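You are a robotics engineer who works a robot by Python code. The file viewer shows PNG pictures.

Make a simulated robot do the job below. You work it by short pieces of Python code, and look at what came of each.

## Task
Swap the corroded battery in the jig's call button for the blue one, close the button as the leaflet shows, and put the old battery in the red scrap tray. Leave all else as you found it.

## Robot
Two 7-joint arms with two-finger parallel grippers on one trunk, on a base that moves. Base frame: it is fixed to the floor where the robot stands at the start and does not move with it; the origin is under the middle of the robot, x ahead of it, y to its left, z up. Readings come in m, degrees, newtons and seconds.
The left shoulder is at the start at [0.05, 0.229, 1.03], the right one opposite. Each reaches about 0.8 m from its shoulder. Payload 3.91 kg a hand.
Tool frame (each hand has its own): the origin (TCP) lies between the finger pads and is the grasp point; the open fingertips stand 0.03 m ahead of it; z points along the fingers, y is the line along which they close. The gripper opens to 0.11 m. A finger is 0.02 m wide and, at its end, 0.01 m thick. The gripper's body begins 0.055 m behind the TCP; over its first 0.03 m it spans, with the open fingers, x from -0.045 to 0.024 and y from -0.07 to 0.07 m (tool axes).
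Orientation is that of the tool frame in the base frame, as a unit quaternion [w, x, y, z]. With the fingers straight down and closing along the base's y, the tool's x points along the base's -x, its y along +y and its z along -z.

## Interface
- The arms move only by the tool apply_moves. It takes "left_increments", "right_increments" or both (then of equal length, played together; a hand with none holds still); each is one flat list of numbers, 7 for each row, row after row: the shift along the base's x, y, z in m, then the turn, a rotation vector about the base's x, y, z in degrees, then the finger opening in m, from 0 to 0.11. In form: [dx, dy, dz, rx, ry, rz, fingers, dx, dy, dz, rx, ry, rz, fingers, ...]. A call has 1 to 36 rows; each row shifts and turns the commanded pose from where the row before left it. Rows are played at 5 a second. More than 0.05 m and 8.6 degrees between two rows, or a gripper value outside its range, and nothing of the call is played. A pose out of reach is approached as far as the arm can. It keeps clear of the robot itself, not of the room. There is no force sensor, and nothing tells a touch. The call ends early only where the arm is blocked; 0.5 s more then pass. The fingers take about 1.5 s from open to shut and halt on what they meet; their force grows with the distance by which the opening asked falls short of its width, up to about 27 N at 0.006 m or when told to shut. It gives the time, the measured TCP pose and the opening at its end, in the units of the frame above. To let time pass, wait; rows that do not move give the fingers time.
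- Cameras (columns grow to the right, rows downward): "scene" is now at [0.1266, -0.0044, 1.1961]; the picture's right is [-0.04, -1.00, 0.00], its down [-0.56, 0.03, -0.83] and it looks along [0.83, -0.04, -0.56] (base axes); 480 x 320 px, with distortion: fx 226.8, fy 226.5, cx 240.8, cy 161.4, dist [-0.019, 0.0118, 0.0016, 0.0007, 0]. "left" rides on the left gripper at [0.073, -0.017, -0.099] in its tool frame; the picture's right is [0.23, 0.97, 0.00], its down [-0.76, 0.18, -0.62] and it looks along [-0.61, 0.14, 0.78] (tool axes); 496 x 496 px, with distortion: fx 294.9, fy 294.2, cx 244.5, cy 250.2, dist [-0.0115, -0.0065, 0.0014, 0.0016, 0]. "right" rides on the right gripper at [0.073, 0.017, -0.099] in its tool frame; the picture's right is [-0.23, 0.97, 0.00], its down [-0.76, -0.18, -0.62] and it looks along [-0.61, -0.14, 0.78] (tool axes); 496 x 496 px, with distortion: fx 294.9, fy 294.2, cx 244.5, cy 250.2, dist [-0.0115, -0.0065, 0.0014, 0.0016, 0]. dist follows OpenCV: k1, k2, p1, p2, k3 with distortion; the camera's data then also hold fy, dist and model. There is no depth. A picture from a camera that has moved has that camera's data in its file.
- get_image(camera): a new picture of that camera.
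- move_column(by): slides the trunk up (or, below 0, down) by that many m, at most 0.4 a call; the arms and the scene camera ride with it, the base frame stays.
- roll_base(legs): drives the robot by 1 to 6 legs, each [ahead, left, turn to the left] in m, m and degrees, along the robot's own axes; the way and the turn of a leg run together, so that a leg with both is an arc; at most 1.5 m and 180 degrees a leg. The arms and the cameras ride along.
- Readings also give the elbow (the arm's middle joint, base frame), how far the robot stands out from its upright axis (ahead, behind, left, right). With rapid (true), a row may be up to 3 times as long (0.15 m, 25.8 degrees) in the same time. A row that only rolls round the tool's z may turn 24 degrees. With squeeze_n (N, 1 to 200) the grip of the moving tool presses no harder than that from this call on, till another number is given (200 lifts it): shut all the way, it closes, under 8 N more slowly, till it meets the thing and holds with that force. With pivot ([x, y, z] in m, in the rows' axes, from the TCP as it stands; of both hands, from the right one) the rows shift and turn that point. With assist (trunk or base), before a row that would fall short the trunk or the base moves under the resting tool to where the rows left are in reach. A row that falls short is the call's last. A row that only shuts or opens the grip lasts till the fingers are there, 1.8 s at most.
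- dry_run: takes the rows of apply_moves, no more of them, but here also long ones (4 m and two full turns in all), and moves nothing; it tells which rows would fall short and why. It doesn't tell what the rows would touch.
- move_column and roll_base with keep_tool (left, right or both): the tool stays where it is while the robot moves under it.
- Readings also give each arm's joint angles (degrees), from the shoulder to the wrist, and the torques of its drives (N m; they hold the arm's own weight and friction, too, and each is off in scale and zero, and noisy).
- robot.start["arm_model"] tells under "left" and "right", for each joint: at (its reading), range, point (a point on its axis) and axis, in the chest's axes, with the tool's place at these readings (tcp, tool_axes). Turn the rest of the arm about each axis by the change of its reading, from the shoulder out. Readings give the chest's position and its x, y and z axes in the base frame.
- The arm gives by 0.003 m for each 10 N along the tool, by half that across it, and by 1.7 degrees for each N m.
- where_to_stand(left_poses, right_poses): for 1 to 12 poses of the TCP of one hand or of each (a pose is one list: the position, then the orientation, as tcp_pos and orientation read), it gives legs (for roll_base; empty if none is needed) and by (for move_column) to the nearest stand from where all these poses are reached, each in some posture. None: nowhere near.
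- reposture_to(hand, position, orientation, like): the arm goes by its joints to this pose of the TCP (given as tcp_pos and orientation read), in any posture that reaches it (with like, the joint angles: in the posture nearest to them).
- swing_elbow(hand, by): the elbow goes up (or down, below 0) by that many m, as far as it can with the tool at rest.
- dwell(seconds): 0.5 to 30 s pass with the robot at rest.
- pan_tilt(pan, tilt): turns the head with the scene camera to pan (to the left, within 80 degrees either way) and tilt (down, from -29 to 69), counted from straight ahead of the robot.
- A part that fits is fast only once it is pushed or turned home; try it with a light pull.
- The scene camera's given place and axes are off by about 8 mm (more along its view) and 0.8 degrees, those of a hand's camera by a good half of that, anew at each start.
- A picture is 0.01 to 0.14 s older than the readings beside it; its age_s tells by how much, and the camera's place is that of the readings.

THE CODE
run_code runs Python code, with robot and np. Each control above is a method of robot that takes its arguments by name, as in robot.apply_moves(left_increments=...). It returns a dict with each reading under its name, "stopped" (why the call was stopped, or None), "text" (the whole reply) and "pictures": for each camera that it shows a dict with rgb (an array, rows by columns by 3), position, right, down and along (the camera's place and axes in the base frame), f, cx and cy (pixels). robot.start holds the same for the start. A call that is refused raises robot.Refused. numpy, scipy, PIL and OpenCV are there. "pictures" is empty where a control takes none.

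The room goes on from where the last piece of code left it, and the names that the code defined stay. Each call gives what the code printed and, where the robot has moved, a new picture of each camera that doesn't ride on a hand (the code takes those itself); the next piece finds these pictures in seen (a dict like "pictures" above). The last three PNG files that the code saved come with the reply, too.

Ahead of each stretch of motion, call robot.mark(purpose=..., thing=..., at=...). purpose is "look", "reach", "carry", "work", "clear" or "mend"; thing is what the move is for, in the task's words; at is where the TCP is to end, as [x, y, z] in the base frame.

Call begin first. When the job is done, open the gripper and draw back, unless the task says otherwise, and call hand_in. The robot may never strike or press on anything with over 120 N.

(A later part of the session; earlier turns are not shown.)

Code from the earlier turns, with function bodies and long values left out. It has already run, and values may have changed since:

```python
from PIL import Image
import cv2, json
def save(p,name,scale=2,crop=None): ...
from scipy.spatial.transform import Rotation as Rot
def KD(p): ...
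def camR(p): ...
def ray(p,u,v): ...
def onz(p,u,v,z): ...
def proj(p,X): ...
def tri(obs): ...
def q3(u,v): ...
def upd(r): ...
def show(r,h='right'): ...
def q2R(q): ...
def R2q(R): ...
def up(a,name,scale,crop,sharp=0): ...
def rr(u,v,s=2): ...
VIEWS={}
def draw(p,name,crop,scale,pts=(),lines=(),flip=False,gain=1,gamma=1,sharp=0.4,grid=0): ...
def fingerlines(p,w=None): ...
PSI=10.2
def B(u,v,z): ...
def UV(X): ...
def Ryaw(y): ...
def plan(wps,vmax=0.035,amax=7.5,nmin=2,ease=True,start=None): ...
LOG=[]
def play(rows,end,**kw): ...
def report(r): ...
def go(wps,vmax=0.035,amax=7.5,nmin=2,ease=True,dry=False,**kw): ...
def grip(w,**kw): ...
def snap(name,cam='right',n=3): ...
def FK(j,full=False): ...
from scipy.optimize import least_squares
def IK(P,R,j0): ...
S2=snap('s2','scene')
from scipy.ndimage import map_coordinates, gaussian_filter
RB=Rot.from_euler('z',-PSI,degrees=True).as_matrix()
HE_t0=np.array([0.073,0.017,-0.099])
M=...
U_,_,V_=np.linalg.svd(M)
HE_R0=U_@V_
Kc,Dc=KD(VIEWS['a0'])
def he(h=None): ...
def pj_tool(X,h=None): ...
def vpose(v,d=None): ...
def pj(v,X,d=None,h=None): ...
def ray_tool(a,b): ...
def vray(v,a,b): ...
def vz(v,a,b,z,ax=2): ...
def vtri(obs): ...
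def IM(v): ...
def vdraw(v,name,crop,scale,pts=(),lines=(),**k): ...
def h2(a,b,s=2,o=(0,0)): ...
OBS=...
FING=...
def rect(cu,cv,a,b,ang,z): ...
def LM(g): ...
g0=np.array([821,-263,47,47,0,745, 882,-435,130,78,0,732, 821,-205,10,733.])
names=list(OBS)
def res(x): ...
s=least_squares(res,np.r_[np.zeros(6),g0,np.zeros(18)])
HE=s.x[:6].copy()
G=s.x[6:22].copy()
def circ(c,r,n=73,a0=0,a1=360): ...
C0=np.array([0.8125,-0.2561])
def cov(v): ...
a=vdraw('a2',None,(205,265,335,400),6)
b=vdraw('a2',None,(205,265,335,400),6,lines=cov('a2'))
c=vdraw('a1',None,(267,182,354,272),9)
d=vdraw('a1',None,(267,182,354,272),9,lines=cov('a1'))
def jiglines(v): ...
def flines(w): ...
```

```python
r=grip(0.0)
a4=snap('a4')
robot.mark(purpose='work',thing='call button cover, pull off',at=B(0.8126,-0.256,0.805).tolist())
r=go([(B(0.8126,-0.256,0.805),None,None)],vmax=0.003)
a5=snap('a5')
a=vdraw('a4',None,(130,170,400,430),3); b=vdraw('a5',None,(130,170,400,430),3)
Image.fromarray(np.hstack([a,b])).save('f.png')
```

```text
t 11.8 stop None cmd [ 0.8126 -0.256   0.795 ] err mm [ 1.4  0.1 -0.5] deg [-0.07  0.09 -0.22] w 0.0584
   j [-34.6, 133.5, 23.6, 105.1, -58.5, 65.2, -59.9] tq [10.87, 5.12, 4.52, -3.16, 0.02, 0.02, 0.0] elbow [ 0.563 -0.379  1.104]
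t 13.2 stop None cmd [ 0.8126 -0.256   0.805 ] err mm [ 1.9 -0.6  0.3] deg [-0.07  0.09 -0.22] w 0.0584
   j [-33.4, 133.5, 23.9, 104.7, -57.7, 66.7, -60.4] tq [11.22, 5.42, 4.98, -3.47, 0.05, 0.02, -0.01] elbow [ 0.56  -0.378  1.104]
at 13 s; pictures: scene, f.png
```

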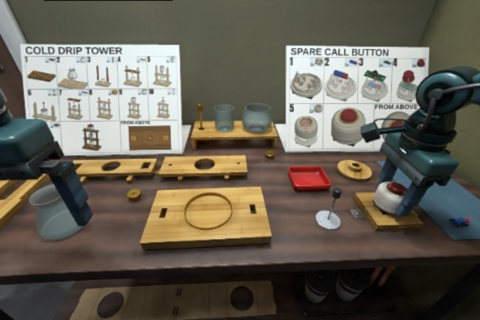

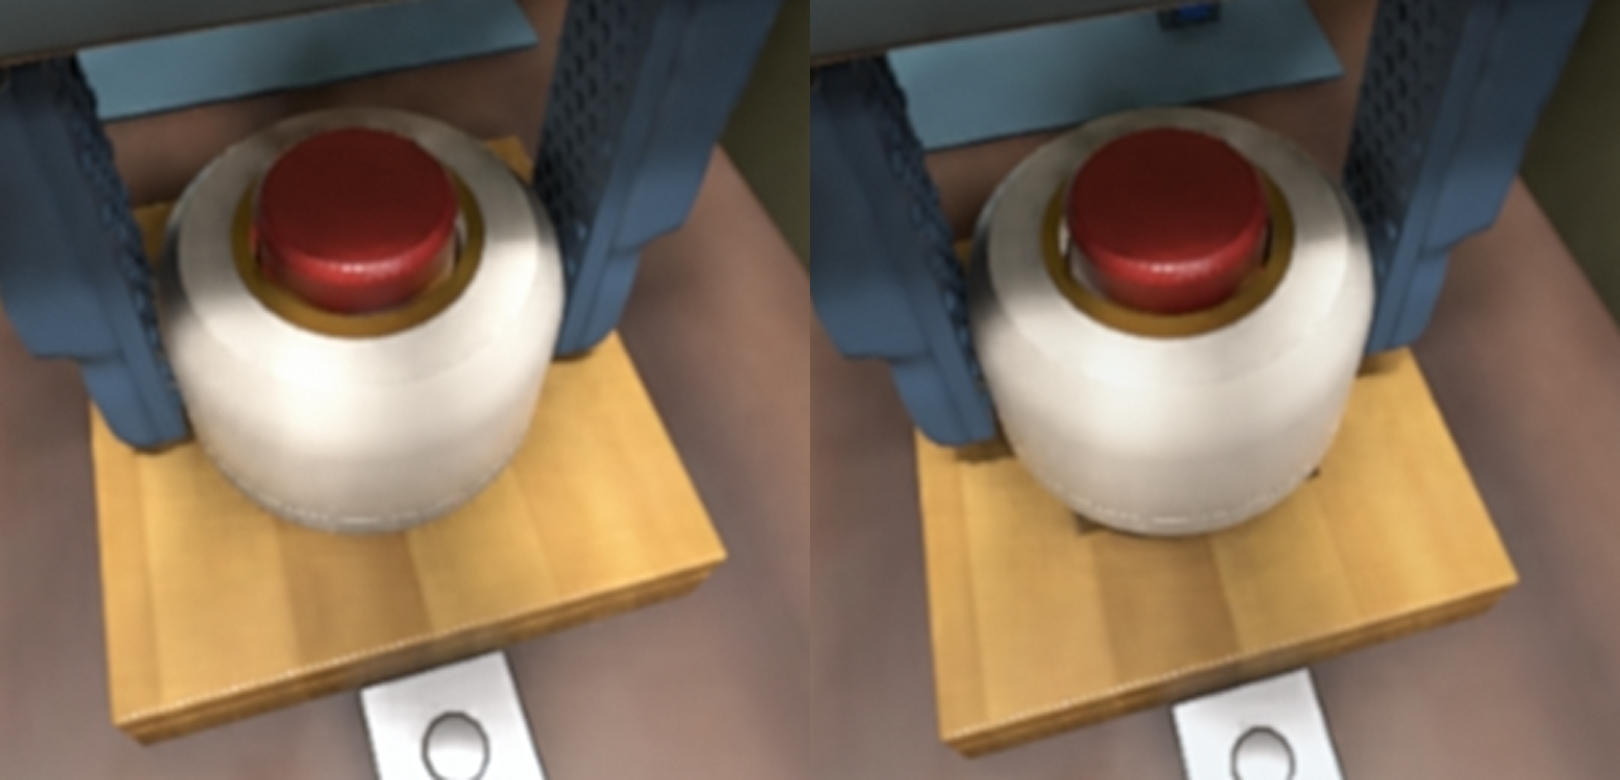

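```python
robot.mark(purpose='mend',thing='call button, back into the jig pocket',at=B(0.8126,-0.256,0.795).tolist())
r=go([(B(0.8126,-0.256,0.795),None,None)],vmax=0.004)
a6=snap('a6')
print(np.abs(IM('a6')-IM('a4'))[170:430,130:400].mean())
a=vdraw('a4',None,(130,170,400,430),3); b=vdraw('a6',None,(130,170,400,430),3)
Image.fromarray(np.hstack([a,b])).save('f.png')
def flow(v1,v2,box):
    g=lambda v:cv2.cvtColor(IM(v),cv2.COLOR_RGB2GRAY)
    A=g(v1)[box[1]:box[3],box[0]:box[2]]; Bm=g(v2)
    W=np.array([[1,0,box[0]],[0,1,box[1]]],np.float32)
    cc,W=cv2.findTransformECC(A,Bm,W,cv2.MOTION_TRANSLATION,(3,100,1e-5),None,3)
    return (W[:,2]-box[:2]).round(2),round(cc,3)
print(flow('a4','a6',(240,375,330,440)),flow('a4','a6',(200,205,300,290)))
```

```text
t 14.2 stop None cmd [ 0.8126 -0.256   0.795 ] err mm [ 1.   0.1 -0.3] deg [-0.07  0.09 -0.22] w 0.0584
   j [-34.6, 133.6, 23.6, 105.0, -58.4, 65.3, -60.0] tq [11.0, 4.98, 4.62, -2.93, -0.04, -0.06, 0.04] elbow [ 0.567 -0.381  1.1  ]
3.3113818
(array([0.62, 0.52]), 0.999) (array([-0.02,  0.02]), 1.0)
at 14 s; pictures: scene, f.png
```

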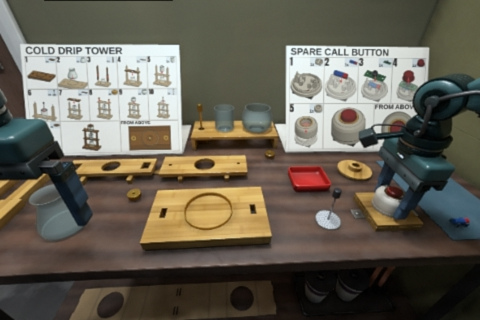

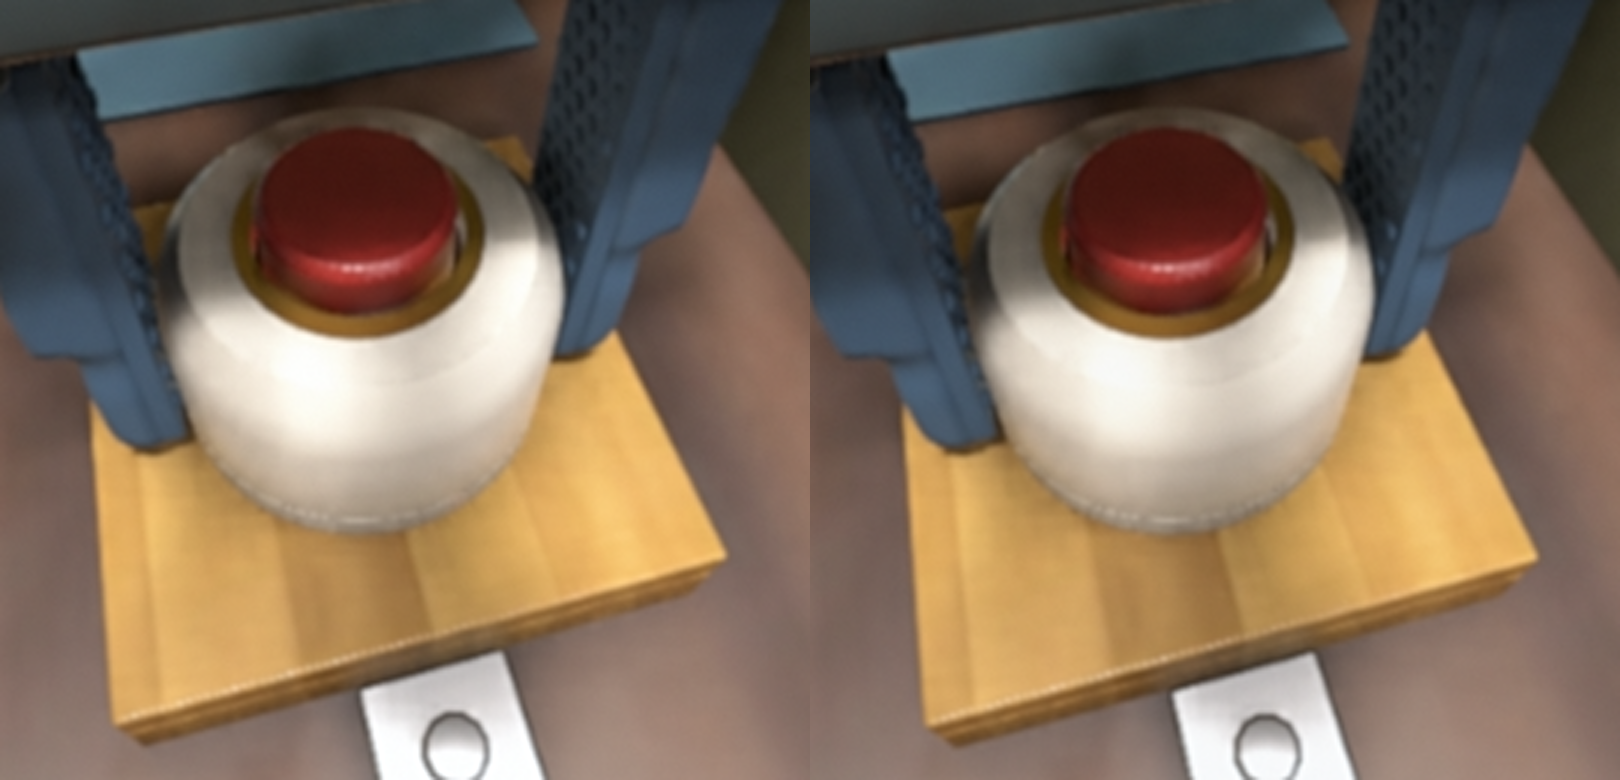

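```python
robot.mark(purpose='work',thing='call button cover, twist open',at=B(0.8126,-0.256,0.795).tolist())
r=go([(None,Ryaw(-78),None)],amax=3)
a7=snap('a7')
a=vdraw('a6',None,(130,170,400,430),3); b=vdraw('a7',None,(130,170,400,430),3)
Image.fromarray(np.hstack([a,b])).save('f.png')
print(flow('a6','a7',(200,205,300,290)))
```

```text
t 15.6 stop None cmd [ 0.8126 -0.256   0.795 ] err mm [ 1.1  0.3 -0.2] deg [ 0.   -0.16 -0.44] w 0.0584
   j [-35.4, 132.3, 25.2, 105.1, -59.8, 66.3, -70.9] tq [10.33, 4.61, 5.15, -2.75, -0.15, 0.2, -0.35] elbow [ 0.563 -0.381  1.094]
(array([0.2 , 0.04]), 0.974)
at 16 s; pictures: scene, f.png
```

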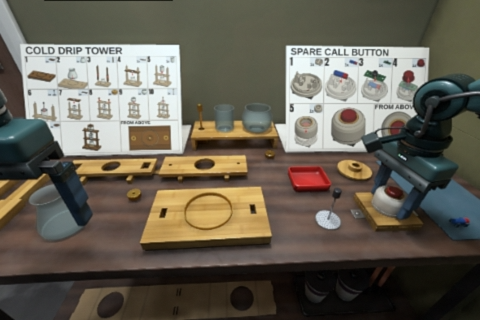

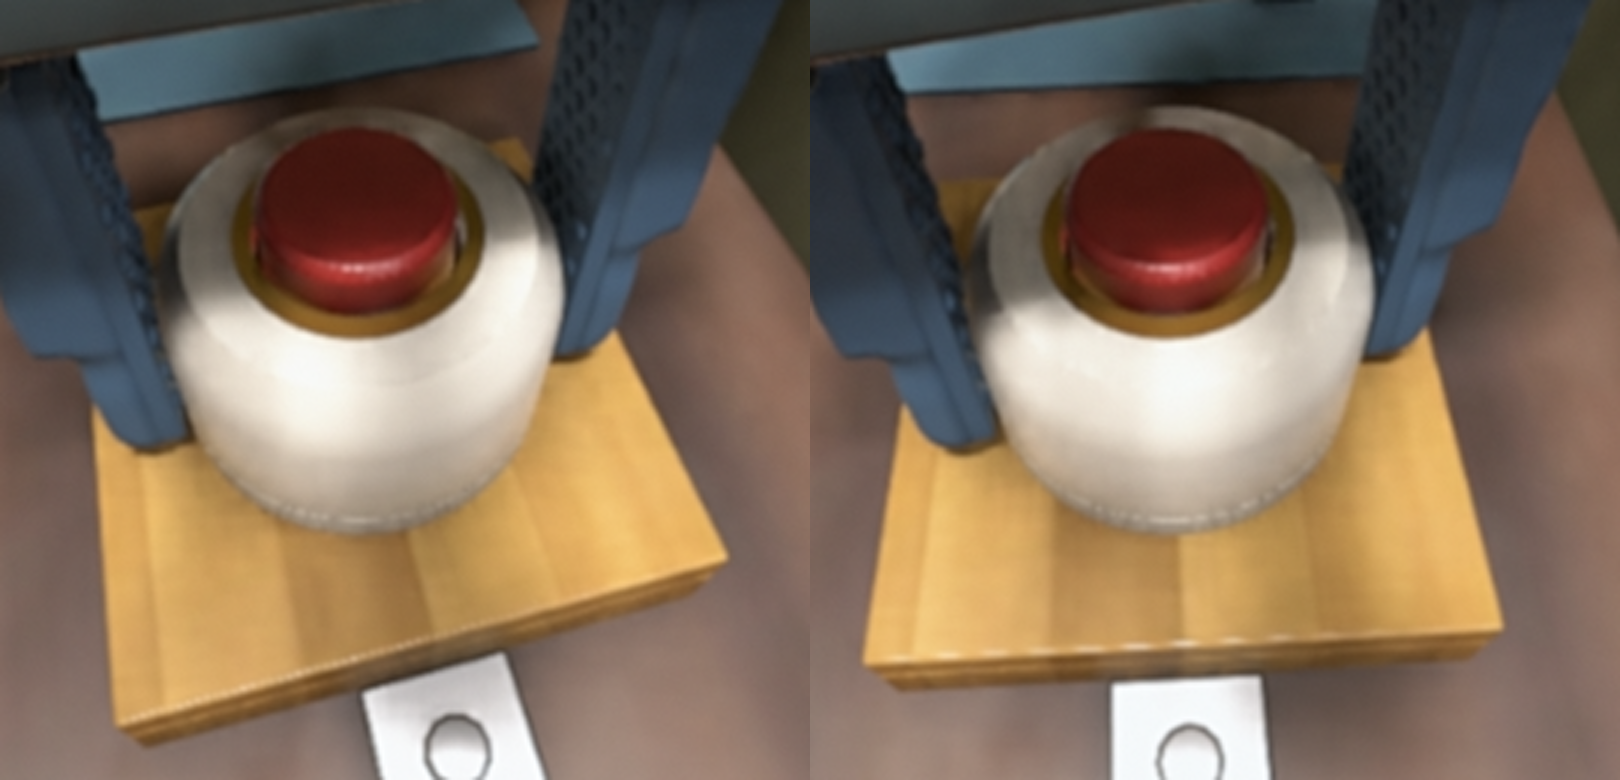

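```python
r=go([(None,Ryaw(-63),None)],amax=4)
a8=snap('a8')
ims=[vdraw(v,None,(180,300,330,360),10,sharp=1.0) for v in('a6','a7','a8')]
Image.fromarray(np.vstack(ims)).save('f.png')
```

```text
t 17.0 stop None cmd [ 0.8126 -0.256   0.795 ] err mm [ 1.1  0.3 -0.1] deg [0.   0.   0.34] w 0.0584
   j [-36.5, 130.8, 27.4, 105.1, -61.5, 67.8, -85.6] tq [9.26, 4.4, 4.68, -2.74, -0.09, -0.05, -0.16] elbow [ 0.565 -0.389  1.088]
at 17 s; pictures: scene, f.png
```

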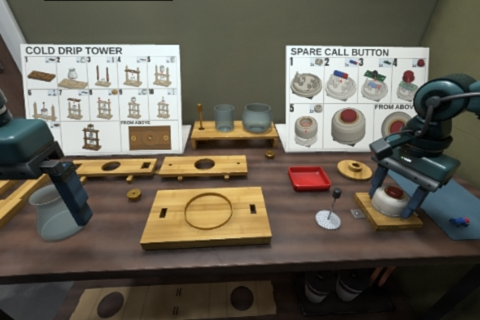

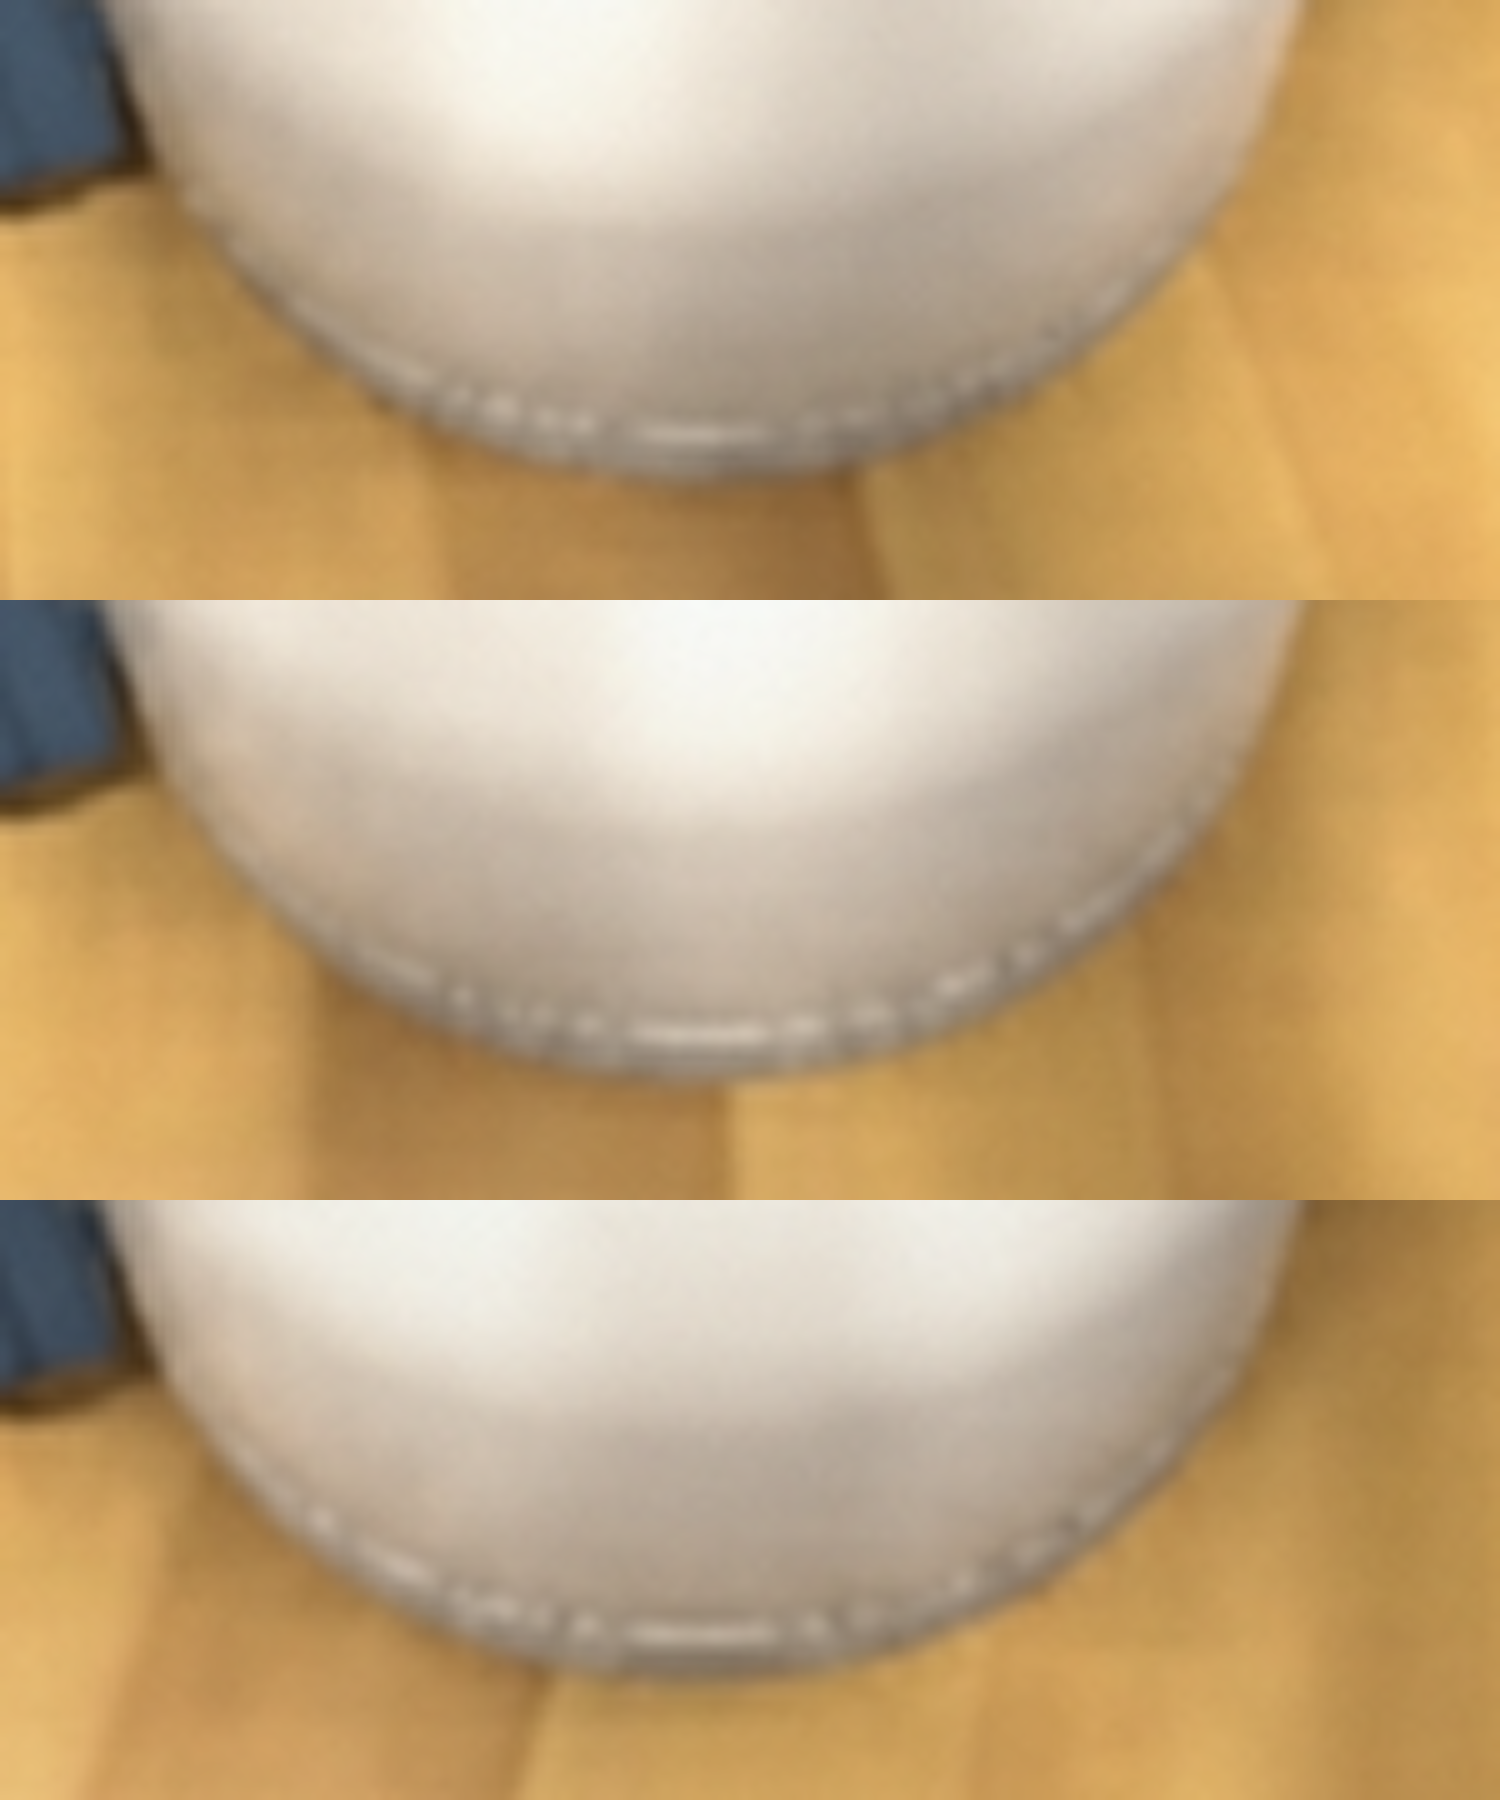

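```python
r=go([(None,Ryaw(-43),None)],amax=6)
a9=snap('a9')
if abs(r['right_joint torques'][6])<0.3:
    r=go([(None,Ryaw(-20),None)],amax=7)
    a10=snap('a10')
ims=[vdraw(v,None,(180,300,330,360),10,sharp=1.0) for v in list(VIEWS)[-2:]]
Image.fromarray(np.vstack(ims)).save('f.png')
vdraw(list(VIEWS)[-1],'g.png',(0,100,496,496),3);
```

```text
t 18.4 stop None cmd [ 0.8126 -0.256   0.795 ] err mm [1.1 0.3 0. ] deg [-0.05 -0.36  0.53] w 0.0584
   j [-37.7, 129.0, 29.9, 105.2, -63.3, 69.4, -104.9] tq [9.54, 4.23, 4.23, -2.92, -0.42, 0.38, -0.18] elbow [ 0.564 -0.398  1.08 ]
t 19.6 stop None cmd [ 0.8126 -0.256   0.795 ] err mm [1.3 0.1 0.1] deg [ 0.19 -0.17 -0.53] w 0.0585
   j [-39.3, 127.5, 32.5, 105.0, -64.8, 71.1, -126.3] tq [9.58, 4.21, 4.46, -2.77, -0.66, 0.4, -0.37] elbow [ 0.563 -0.398  1.073]
at 20 s; pictures: scene, f.png, g.png
```

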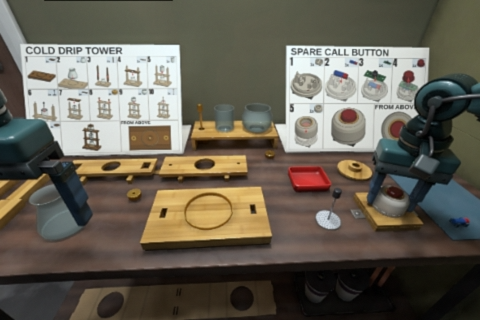

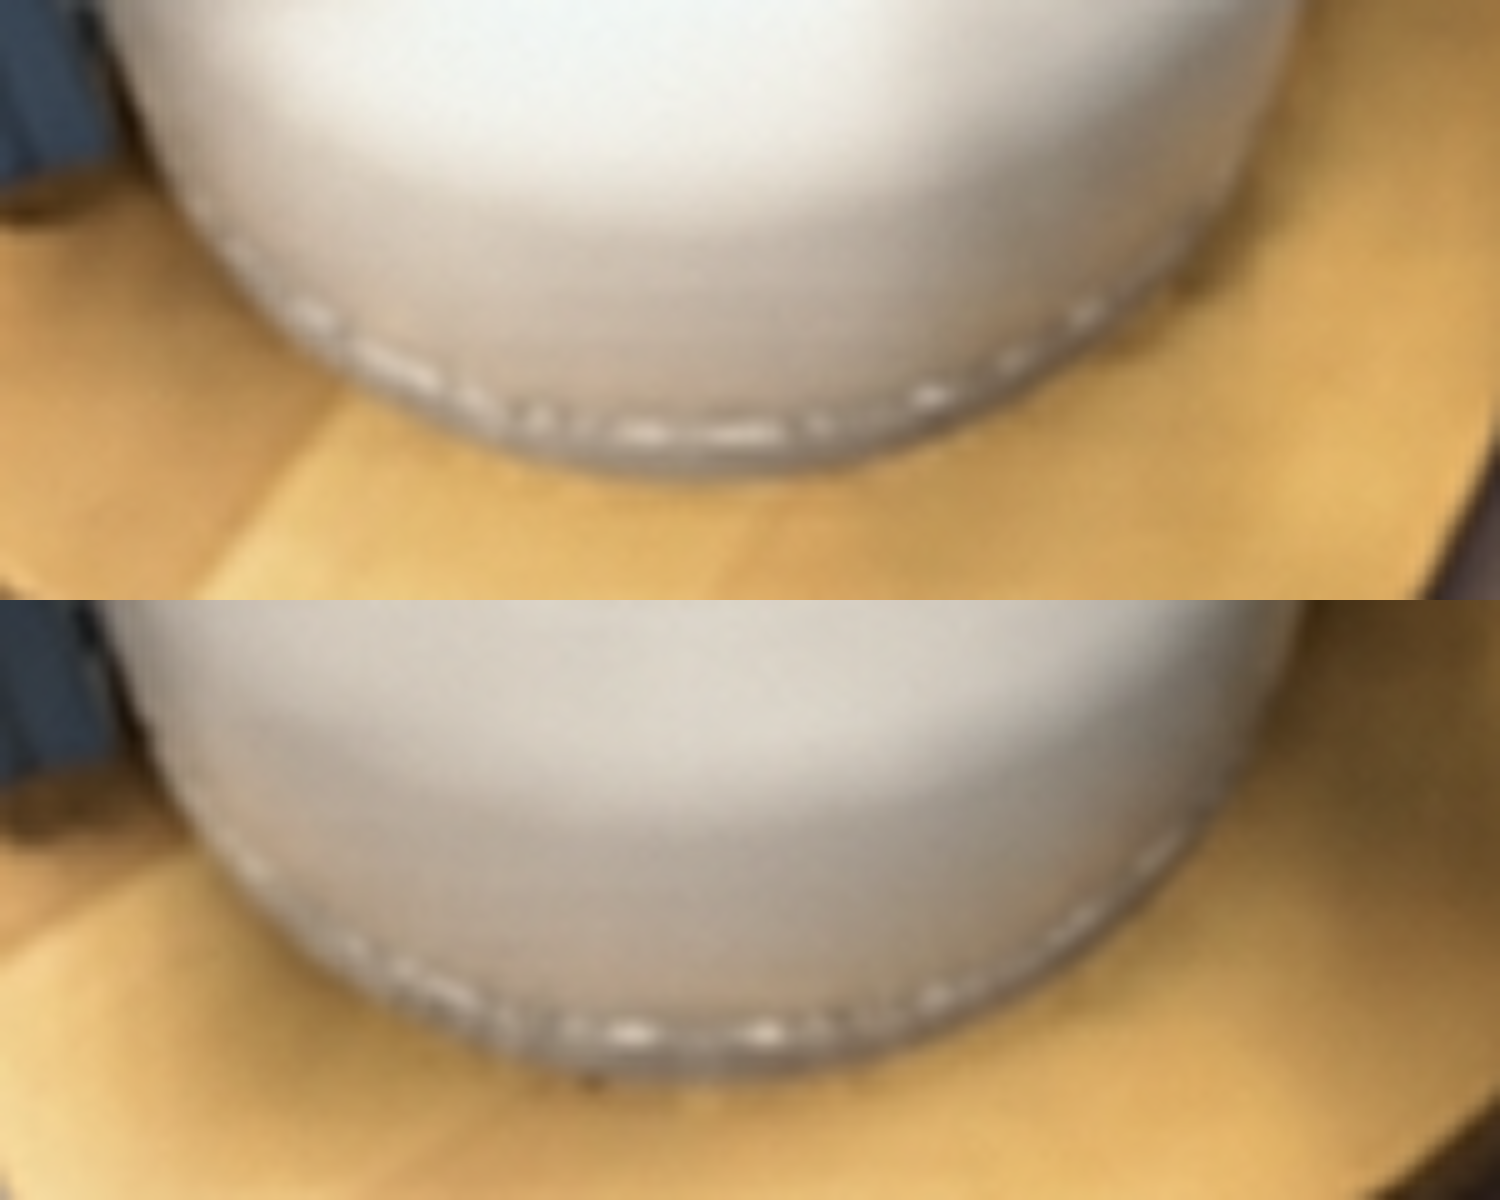

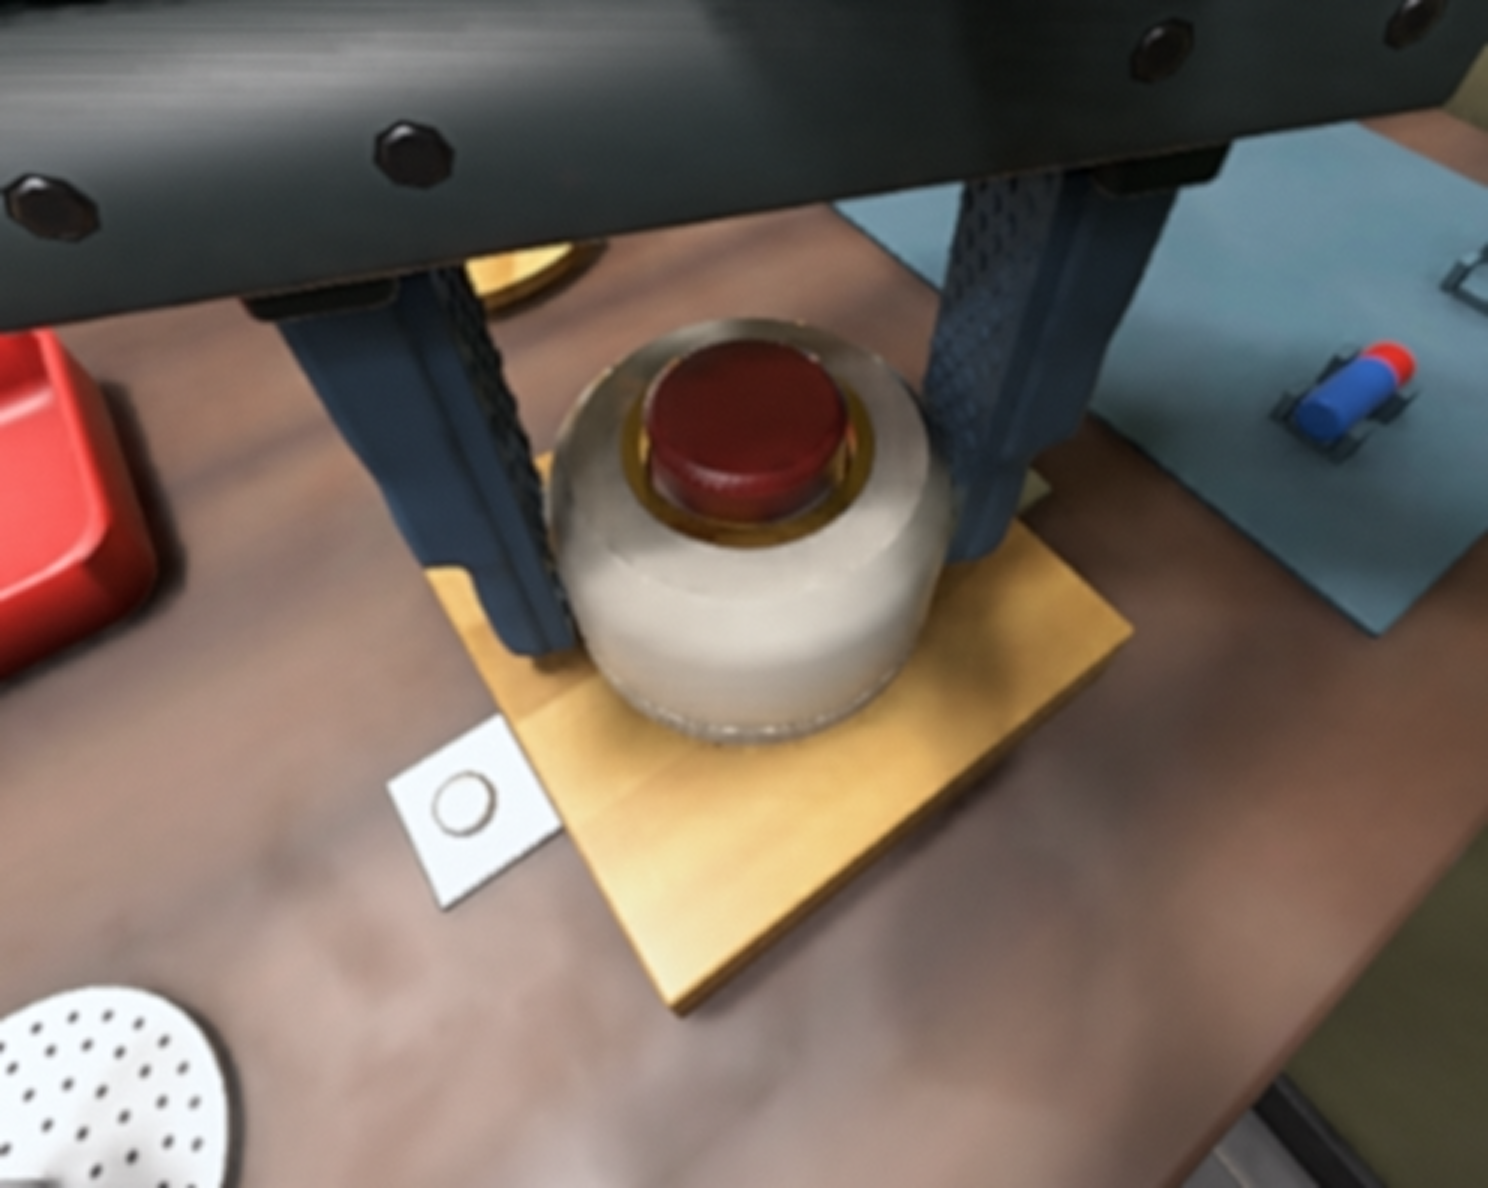

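```python
def edge_pts(v,P,Nrm,rad=3.0,im=None,minmag=4):
    """P: px points, Nrm: unit normals. returns offsets along the normal and strength"""
    im=gaussian_filter(IM(v),(0.7,0.7,0)) if im is None else im
    ts=np.arange(-rad-1,rad+1.01,0.25); Tg=np.c_[-Nrm[:,1],Nrm[:,0]]
    prof=0
    for k in(-1.5,0,1.5):
        X=P[:,None,:]+ts[None,:,None]*Nrm[:,None,:]+k*Tg[:,None,:]
        prof=prof+np.stack([map_coordinates(im[...,c],[X[...,1],X[...,0]],order=3,mode='nearest') for c in range(3)],-1)/3
    g=np.linalg.norm(prof[:,4:]-prof[:,:-4],axis=-1); tt=ts[2:-2]
    i=g.argmax(1); ok=(i>0)&(i<len(tt)-1)&(g.max(1)>minmag); i=np.clip(i,1,len(tt)-2); ar=np.arange(len(P))
    a,b,c=g[ar,i-1],g[ar,i],g[ar,i+1]; off=tt[i]+0.25*0.5*(a-c)/(a-2*b+c-1e-9)
    return off,ok,b
def toolmask(w,extra=None):
    m=np.zeros((496,496),np.uint8)
    cv2.fillPoly(m,[np.array([[0,0],[495,0],[495,142],[0,215]])],1)
    for s in(1,-1):
        for (z0,z1,t) in[(0.008,0.031,0.0115),(-0.06,0.012,0.02)]:
            P=np.array([[x,s*(w/2+y),z] for x in(-.012,.012) for y in(-0.0005,t) for z in(z0,z1)])
            cv2.fillConvexPoly(m,cv2.convexHull(pj_tool(P).round().astype(np.int32)),1)
    if extra is not None:
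        for E in extra: cv2.fillConvexPoly(m,cv2.convexHull(np.array(E).round().astype(np.int32)),1)
    return cv2.dilate(m,np.ones((9,9),np.uint8))
SEG=[('jFL','jFR'),('jFR','jBR'),('jBR','jBL'),('jBL','jFL'),('mFL','mBL'),('mFL','mFR'),('tF','tB'),('tF','tF2'),('tB','tB2')]
def collect(v,g,extra=None,rad=3):
    L=LM(g); m=toolmask(VIEWS[v]['w'],extra); im=gaussian_filter(IM(v),(0.7,0.7,0)); out=[]
    jb=np.array([L[k] for k in('jFL','jFR','jBR','jBL')]); mj=np.zeros_like(m); cv2.fillConvexPoly(mj,cv2.convexHull(pj(v,np.r_[jb,jb-[0,0,.016]]).round().astype(np.int32)),1); mj=cv2.dilate(mj,np.ones((7,7),np.uint8))
    for a,b in SEG:
        n=6 if a[0]=='t' else 22; f=np.linspace(0.12,0.88 if b[-1]!='2' else 0.7,n) if a[0]=='t' else np.linspace(0.04,0.96,n)
        X=L[a]+f[:,None]*(L[b]-L[a]); P=pj(v,X); Tg=pj(v,X+1e-3*(L[b]-L[a]))-P; Tg/=np.linalg.norm(Tg,axis=1)[:,None]; N=np.c_[-Tg[:,1],Tg[:,0]]
        ins=(P.min(1)>6)&(P.max(1)<489); Pi=np.clip(P.round().astype(int),0,495); ins&=m[Pi[:,1],Pi[:,0]]==0
        if a[0]!='j': ins&=mj[Pi[:,1],Pi[:,0]]==0
        if ins.sum()==0: continue
        off,ok,st=edge_pts(v,P[ins],N[ins],rad,im)
        if ok.sum(): out.append((a,b,f[ins][ok],(P[ins]+off[:,None]*N[ins])[ok],N[ins][ok]))
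    return out
def eres(v,E,L,d,h):
    return np.concatenate([((pj(v,L[a]+f[:,None]*(L[b]-L[a]),d,h)-Q)*N).sum(1) for a,b,f,Q,N in E])
def covermask(v,dz=0): return [pj(v,np.r_[circ([.8126,-.256,.755+dz],.030),circ([.8126,-.256,.787+dz],.030),circ([.8126,-.256,.796+dz],.023)])]
EX={n:covermask(n,0.01 if n=='a5' else 0) for n in ['a0','a1','a2','a3','a4','a5','a6','a7','a8','a9','a10']}
for n in EX: VIEWS[n].setdefault('d',np.zeros(6))
def BA(names,rad=3,fingw=2.0,sp=0.5,sr=0.12):
    global HE,G
    EE={n:collect(n,G,EX.get(n),rad) for n in names}
    def res(x):
        h=x[:6];g=x[6:22];L=LM(g);out=[h[:3]/4,h[3:]/.5,[(g[15]-g[11])/1,(g[2]-g[3])/0.2]]
        for i,n in enumerate(names):
            d=x[22+6*i:28+6*i]; out+= [d[:3]/sp,d[3:]/np.array([sr,sr,0.4])]
            e=eres(n,EE[n],L,d,h)/0.8; out.append(np.sign(e)*np.sqrt(2*0.4*(np.sqrt(e*e+0.16)-0.4)))
        for X,uv in FING: out.append((pj_tool(X,h)[0]-uv)/fingw)
        return np.concatenate(out)
    s=least_squares(res,np.r_[HE,G,np.concatenate([VIEWS[n]['d'] for n in names])],max_nfev=15)
    HE=s.x[:6].copy();G=s.x[6:22].copy()
    for i,n in enumerate(names):
        VIEWS[n]['d']=s.x[22+6*i:28+6*i].copy()
    return s,EE
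names=['a0','a1','a2','a4','a5','a7','a8','a9','a10']
for it,rad in enumerate((4,2.5,2)):
    s,EE=BA(names,rad)
print(HE,G); print(np.sqrt(np.diag(np.linalg.inv(s.jac.T@s.jac)))[:22])
for n in names:
    e=eres(n,EE[n],LM(G),VIEWS[n]['d'],HE); print(n,VIEWS[n]['d'].round(2),len(e),np.median(np.abs(e)).round(2))
```

```text
[ 0.5433 -1.48    4.9613 -0.6864 -0.2997  0.3941] [ 812.6058 -256.2812   45.0002   45.0099    0.6381  755.9105  960.6623 -437.0381  216.0721   92.1899    0.512   739.9615  812.0154 -199.675
   11.357   739.6204]
[  0.527    0.5447   0.9297   0.0988   0.1228   0.259    0.3425   0.3819   0.1763   0.1808   0.2717   0.983   61.4712 115.9303  61.3424 115.8539
   0.2934   1.1219   0.4772   0.4226   0.0643   1.0396]
a0 [-0.22 -0.23 -0.28 -0.01  0.13  0.05] 108 0.11
a1 [ 0.23 -0.08  0.24 -0.01 -0.03  0.03] 81 0.1
a2 [-0.04 -0.18  0.67 -0.    0.04  0.36] 115 0.09
a4 [-0.06  0.13 -0.24 -0.02  0.01  0.18] 67 0.07
a5 [ 0.01 -0.29 -0.06 -0.03 -0.01  0.14] 68 0.06
a7 [ 0.22  0.16 -0.17 -0.03 -0.02 -0.37] 65 0.07
a8 [ 0.06  0.17 -0.11  0.01 -0.01  0.24] 64 0.06
a9 [-0.01  0.18 -0.04 -0.01 -0.02  0.28] 87 0.09
a10 [-0.19  0.14  0.01  0.07 -0.04 -1.22] 67 0.12
at 20 s; pictures: none, as the robot has not moved
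```

```python
robot.mark(purpose='work',thing='call button cover, lift off',at=B(0.8126,-0.256,0.85).tolist())
r=go([(None,Ryaw(-21.5),None),(B(0.8126,-0.256,0.799),None,None)],vmax=0.002,amax=1.5)
a11=snap('a11')
ims=[vdraw(v,None,(160,200,340,370),5,sharp=0.6) for v in ('a10','a11')]
Image.fromarray(np.hstack(ims)).save('f.png')
```

```text
t 20.7 stop None cmd [ 0.8126 -0.256   0.799 ] err mm [ 0.8 -0.8  0.6] deg [ 0.33 -0.09  0.63] w 0.0582
   j [-38.9, 127.4, 32.6, 104.9, -64.4, 71.5, -126.1] tq [11.9, 5.36, 5.3, -3.18, -0.11, 0.17, 0.05] elbow [ 0.561 -0.401  1.074]
at 21 s; pictures: scene, f.png
```

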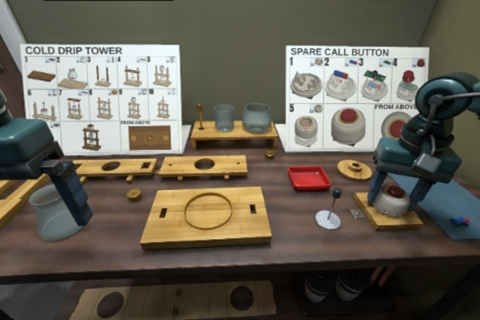

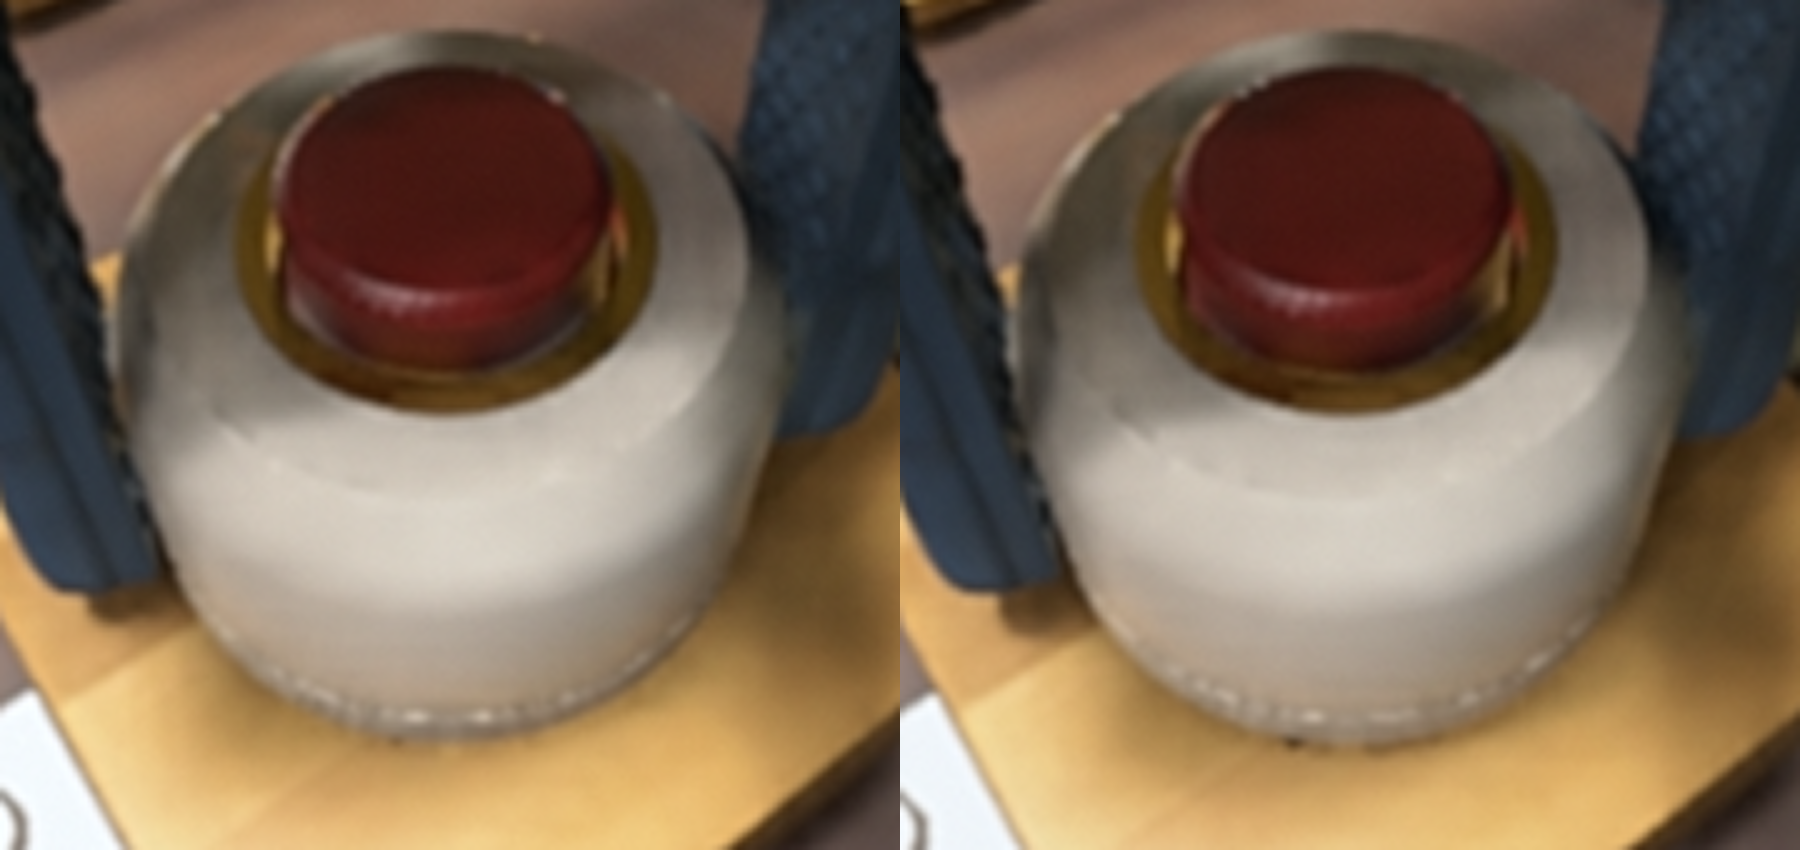

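```python
def locate(v,extra=None,rads=(4,2.5,2),sp=0.6,sr=0.1,sy=1.0):
    VIEWS[v].setdefault('d',np.zeros(6)); L=LM(G)
    if extra is not None: EX[v]=extra
    for rad in rads:
        E=collect(v,G,EX.get(v),rad)
        def res(d):
            e=eres(v,E,L,d,HE)/0.6; return np.r_[d[:3]/sp,d[3:]/np.array([sr,sr,sy]),np.sign(e)*np.sqrt(0.8*(np.sqrt(e*e+0.16)-0.4))]
        s=least_squares(res,VIEWS[v]['d']); VIEWS[v]['d']=s.x
    e=eres(v,E,L,s.x,HE); print(v,'d',s.x.round(2),len(e),np.median(np.abs(e)).round(2))
locate('a11',covermask('a11',0.004)); locate('a6'); locate('a3'); locate('a10')
def hp(v,crop=(175,200,325,355),k=12,sc=5):
    g=cv2.cvtColor(IM(v),cv2.COLOR_RGB2GRAY); g=(g-gaussian_filter(g,2.0))*k+128
    return cv2.resize(np.clip(g[crop[1]:crop[3],crop[0]:crop[2]],0,255).astype(np.uint8),None,fx=sc,fy=sc,interpolation=cv2.INTER_CUBIC)
Image.fromarray(np.vstack([np.hstack([hp(v,sc=4) for v in('a6','a7','a8')]),np.hstack([hp(v,sc=4) for v in('a9','a10','a11')])])).save('f.png')
```

```text
a11 d [-0.42 -0.06 -1.42  0.07 -0.03  0.9 ] 66 0.13
a6 d [ 0.16 -0.1   0.04 -0.03 -0.    0.19] 64 0.05
a3 d [-0.25  0.11 -0.59 -0.04 -0.02  0.17] 67 0.05
a10 d [-0.19  0.15 -0.03  0.06 -0.04 -1.27] 66 0.13
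at 21 s; pictures: f.png
```

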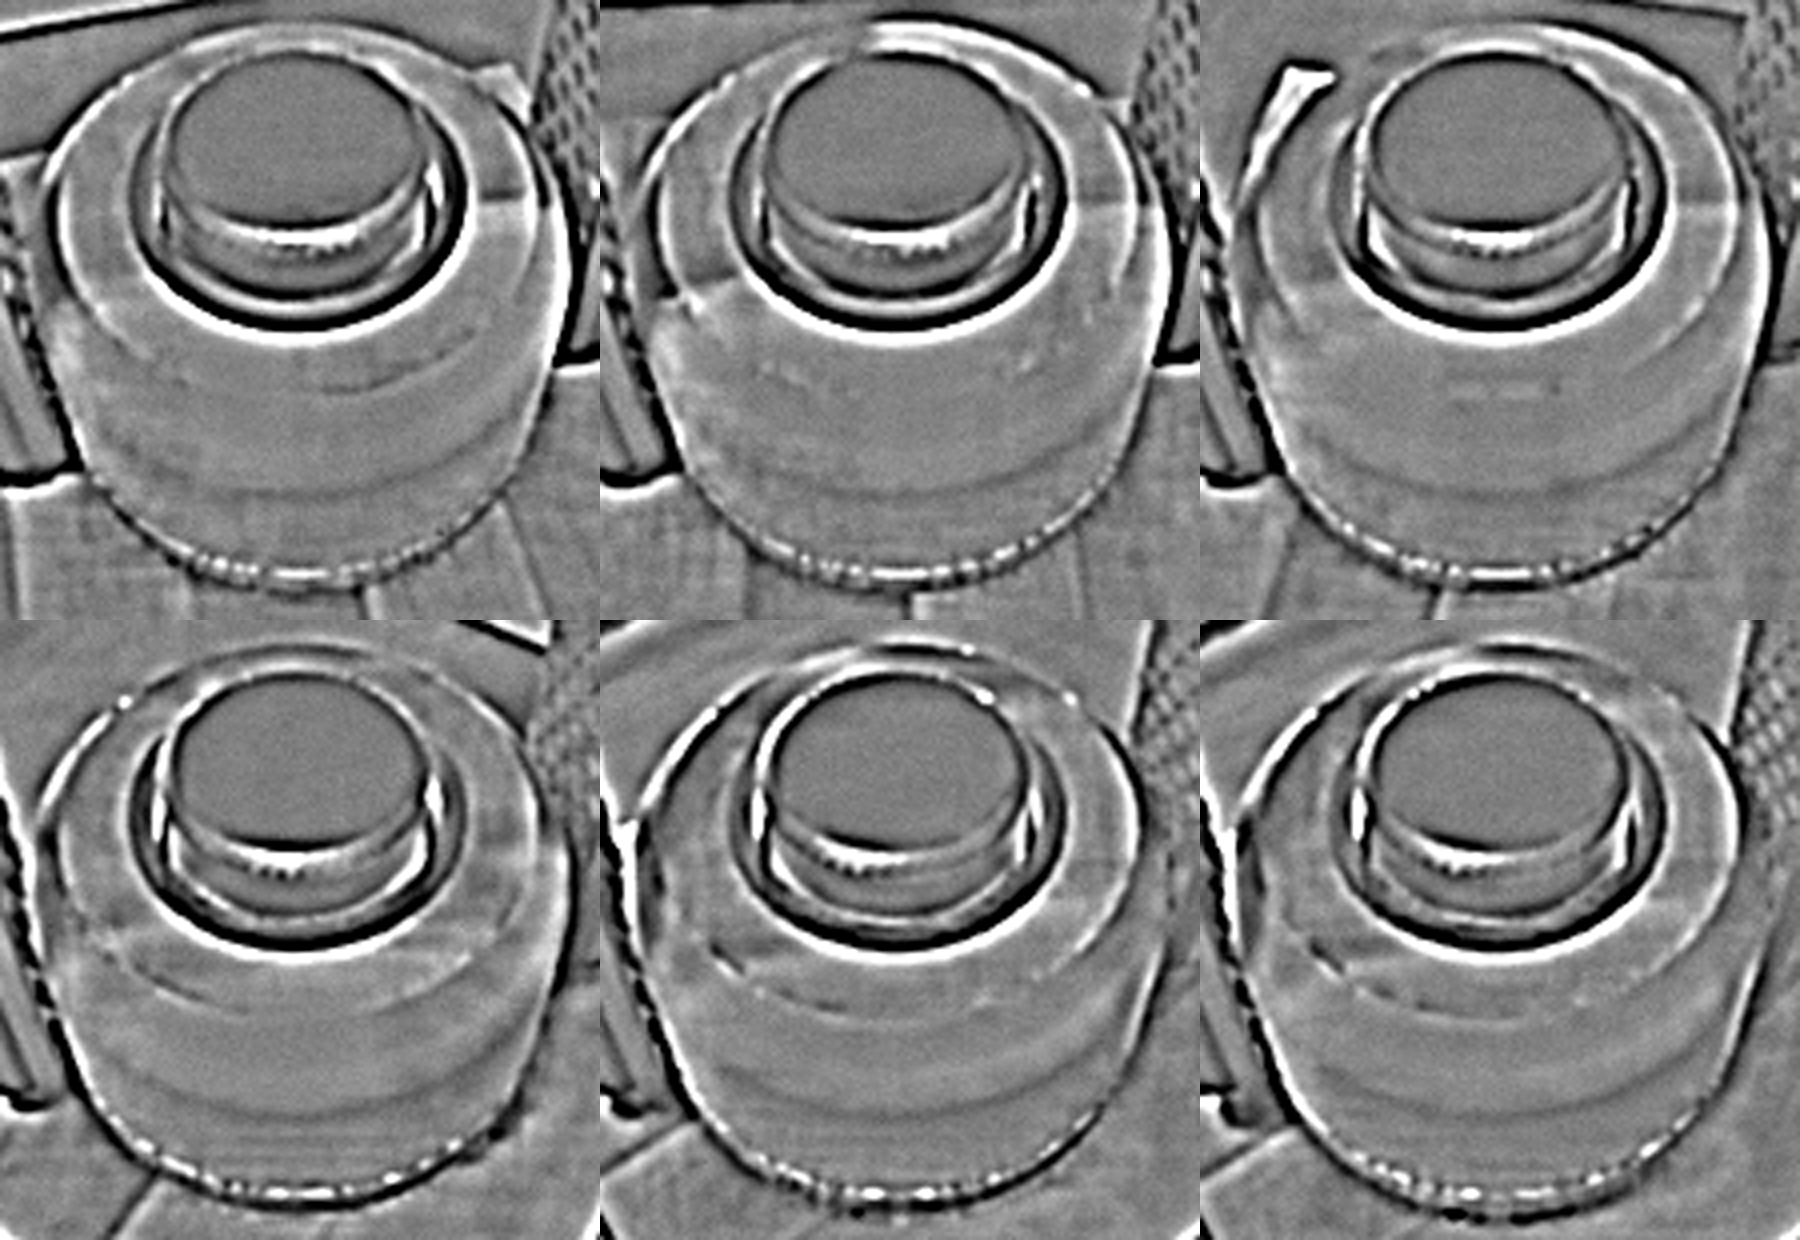

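```python
def alll(v):
    L=LM(G); return [pj(v,L[a]+np.linspace(0,1,12)[:,None]*(L[b]-L[a])) for a,b in SEG]
a=vdraw('a10',None,(110,210,490,450),4,lines=alll('a10')); b=vdraw('a11',None,(110,210,490,450),4,lines=alll('a11'))
Image.fromarray(np.vstack([a,b])).save('f.png')
for c,r in LOG:
    P,R=FK(r['right_joint angles']); Cc=np.array(r['chest position'])
    print(r['clock'],(UV(P-c['p'])*1000).round(1),UV(np.degrees((Rot.from_matrix(R)*c['R'].inv()).as_rotvec())).round(2),Cc)
for n in ['a2','a3','a4','a5','a6','a7','a8','a9','a10','a11']:
    v=VIEWS[n]; Rt=camR(v)@HE_R0.T; t=v['position']-Rt@HE_t0
    print(n,(UV(t-v['cmd']['p'])*1000).round(1),UV(np.degrees((Rot.from_matrix(Rt)*v['cmd']['R'].inv()).as_rotvec())).round(2),v['d'].round(2))
```

```text
6.2 [1.1 0.4 0.6] [ 0.09 -0.11 -0.02] [0.3591 0.1347 0.9318]
9.1 [0.7 0.5 2.1] [ 0.09  0.12 -0.03] [0.3578 0.1352 0.9318]
10.8 [0.6 0.5 0.8] [ 0.01 -0.01 -0.17] [0.3578 0.1353 0.9318]
11.8 [0.6 1.  0.5] [ 0.05  0.01 -0.12] [0.3578 0.1353 0.9318]
13.2 [0.6 0.6 1. ] [ 0.03  0.01 -0.08] [0.3578 0.1353 0.9318]
14.2 [0.7 0.9 0.9] [-0.01  0.08 -0.08] [0.3578 0.1353 0.9319]
15.6 [0.7 0.9 0.4] [ 0.07 -0.01 -0.38] [0.3578 0.1353 0.9319]
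17.0 [0.9 0.9 0.6] [ 0.03 -0.09  0.28] [0.3577 0.1354 0.9319]
18.4 [1.  0.7 1.2] [ 0.16 -0.29  0.51] [0.3577 0.1355 0.9319]
19.6 [1.3 0.3 1. ] [ 0.23 -0.18 -0.43] [0.3576 0.1356 0.9319]
20.7 [1.1 0.4 0.3] [ 0.44 -0.17  0.64] [0.3578 0.1353 0.9318]
a2 [-2.2  0.8  1.8] [0.05 0.14 0.06] [-0.04 -0.18  0.67 -0.    0.04  0.36]
a3 [-0.5  1.9  0.1] [-0.08  0.03 -0.06] [-0.25  0.11 -0.59 -0.04 -0.02  0.17]
a4 [-0.4  2.   0.2] [-0.07  0.06 -0.05] [-0.06  0.13 -0.24 -0.02  0.01  0.18]
a5 [-0.4  0.7  0.8] [-0.08 -0.02 -0.03] [ 0.01 -0.29 -0.06 -0.03 -0.01  0.14]
a6 [ 0.1  0.7 -0.2] [-0.04  0.07 -0.11] [ 0.16 -0.1   0.04 -0.03 -0.    0.19]
a7 [-0.5  1.   0.6] [-0.01 -0.05 -0.32] [ 0.22  0.16 -0.17 -0.03 -0.02 -0.37]
a8 [-0.6  1.   0.4] [ 0.06 -0.03  0.33] [ 0.06  0.17 -0.11  0.01 -0.01  0.24]
a9 [-1.1  1.9  1.3] [-0.08 -0.4   0.54] [-0.01  0.18 -0.04 -0.01 -0.02  0.28]
a10 [-1.7  0.6  0.8] [ 0.15 -0.16 -0.42] [-0.19  0.15 -0.03  0.06 -0.04 -1.27]
a11 [-0.2 -0.4  0.3] [ 0.32 -0.2   0.7 ] [-0.42 -0.06 -1.42  0.07 -0.03  0.9 ]
at 21 s; pictures: f.png
```

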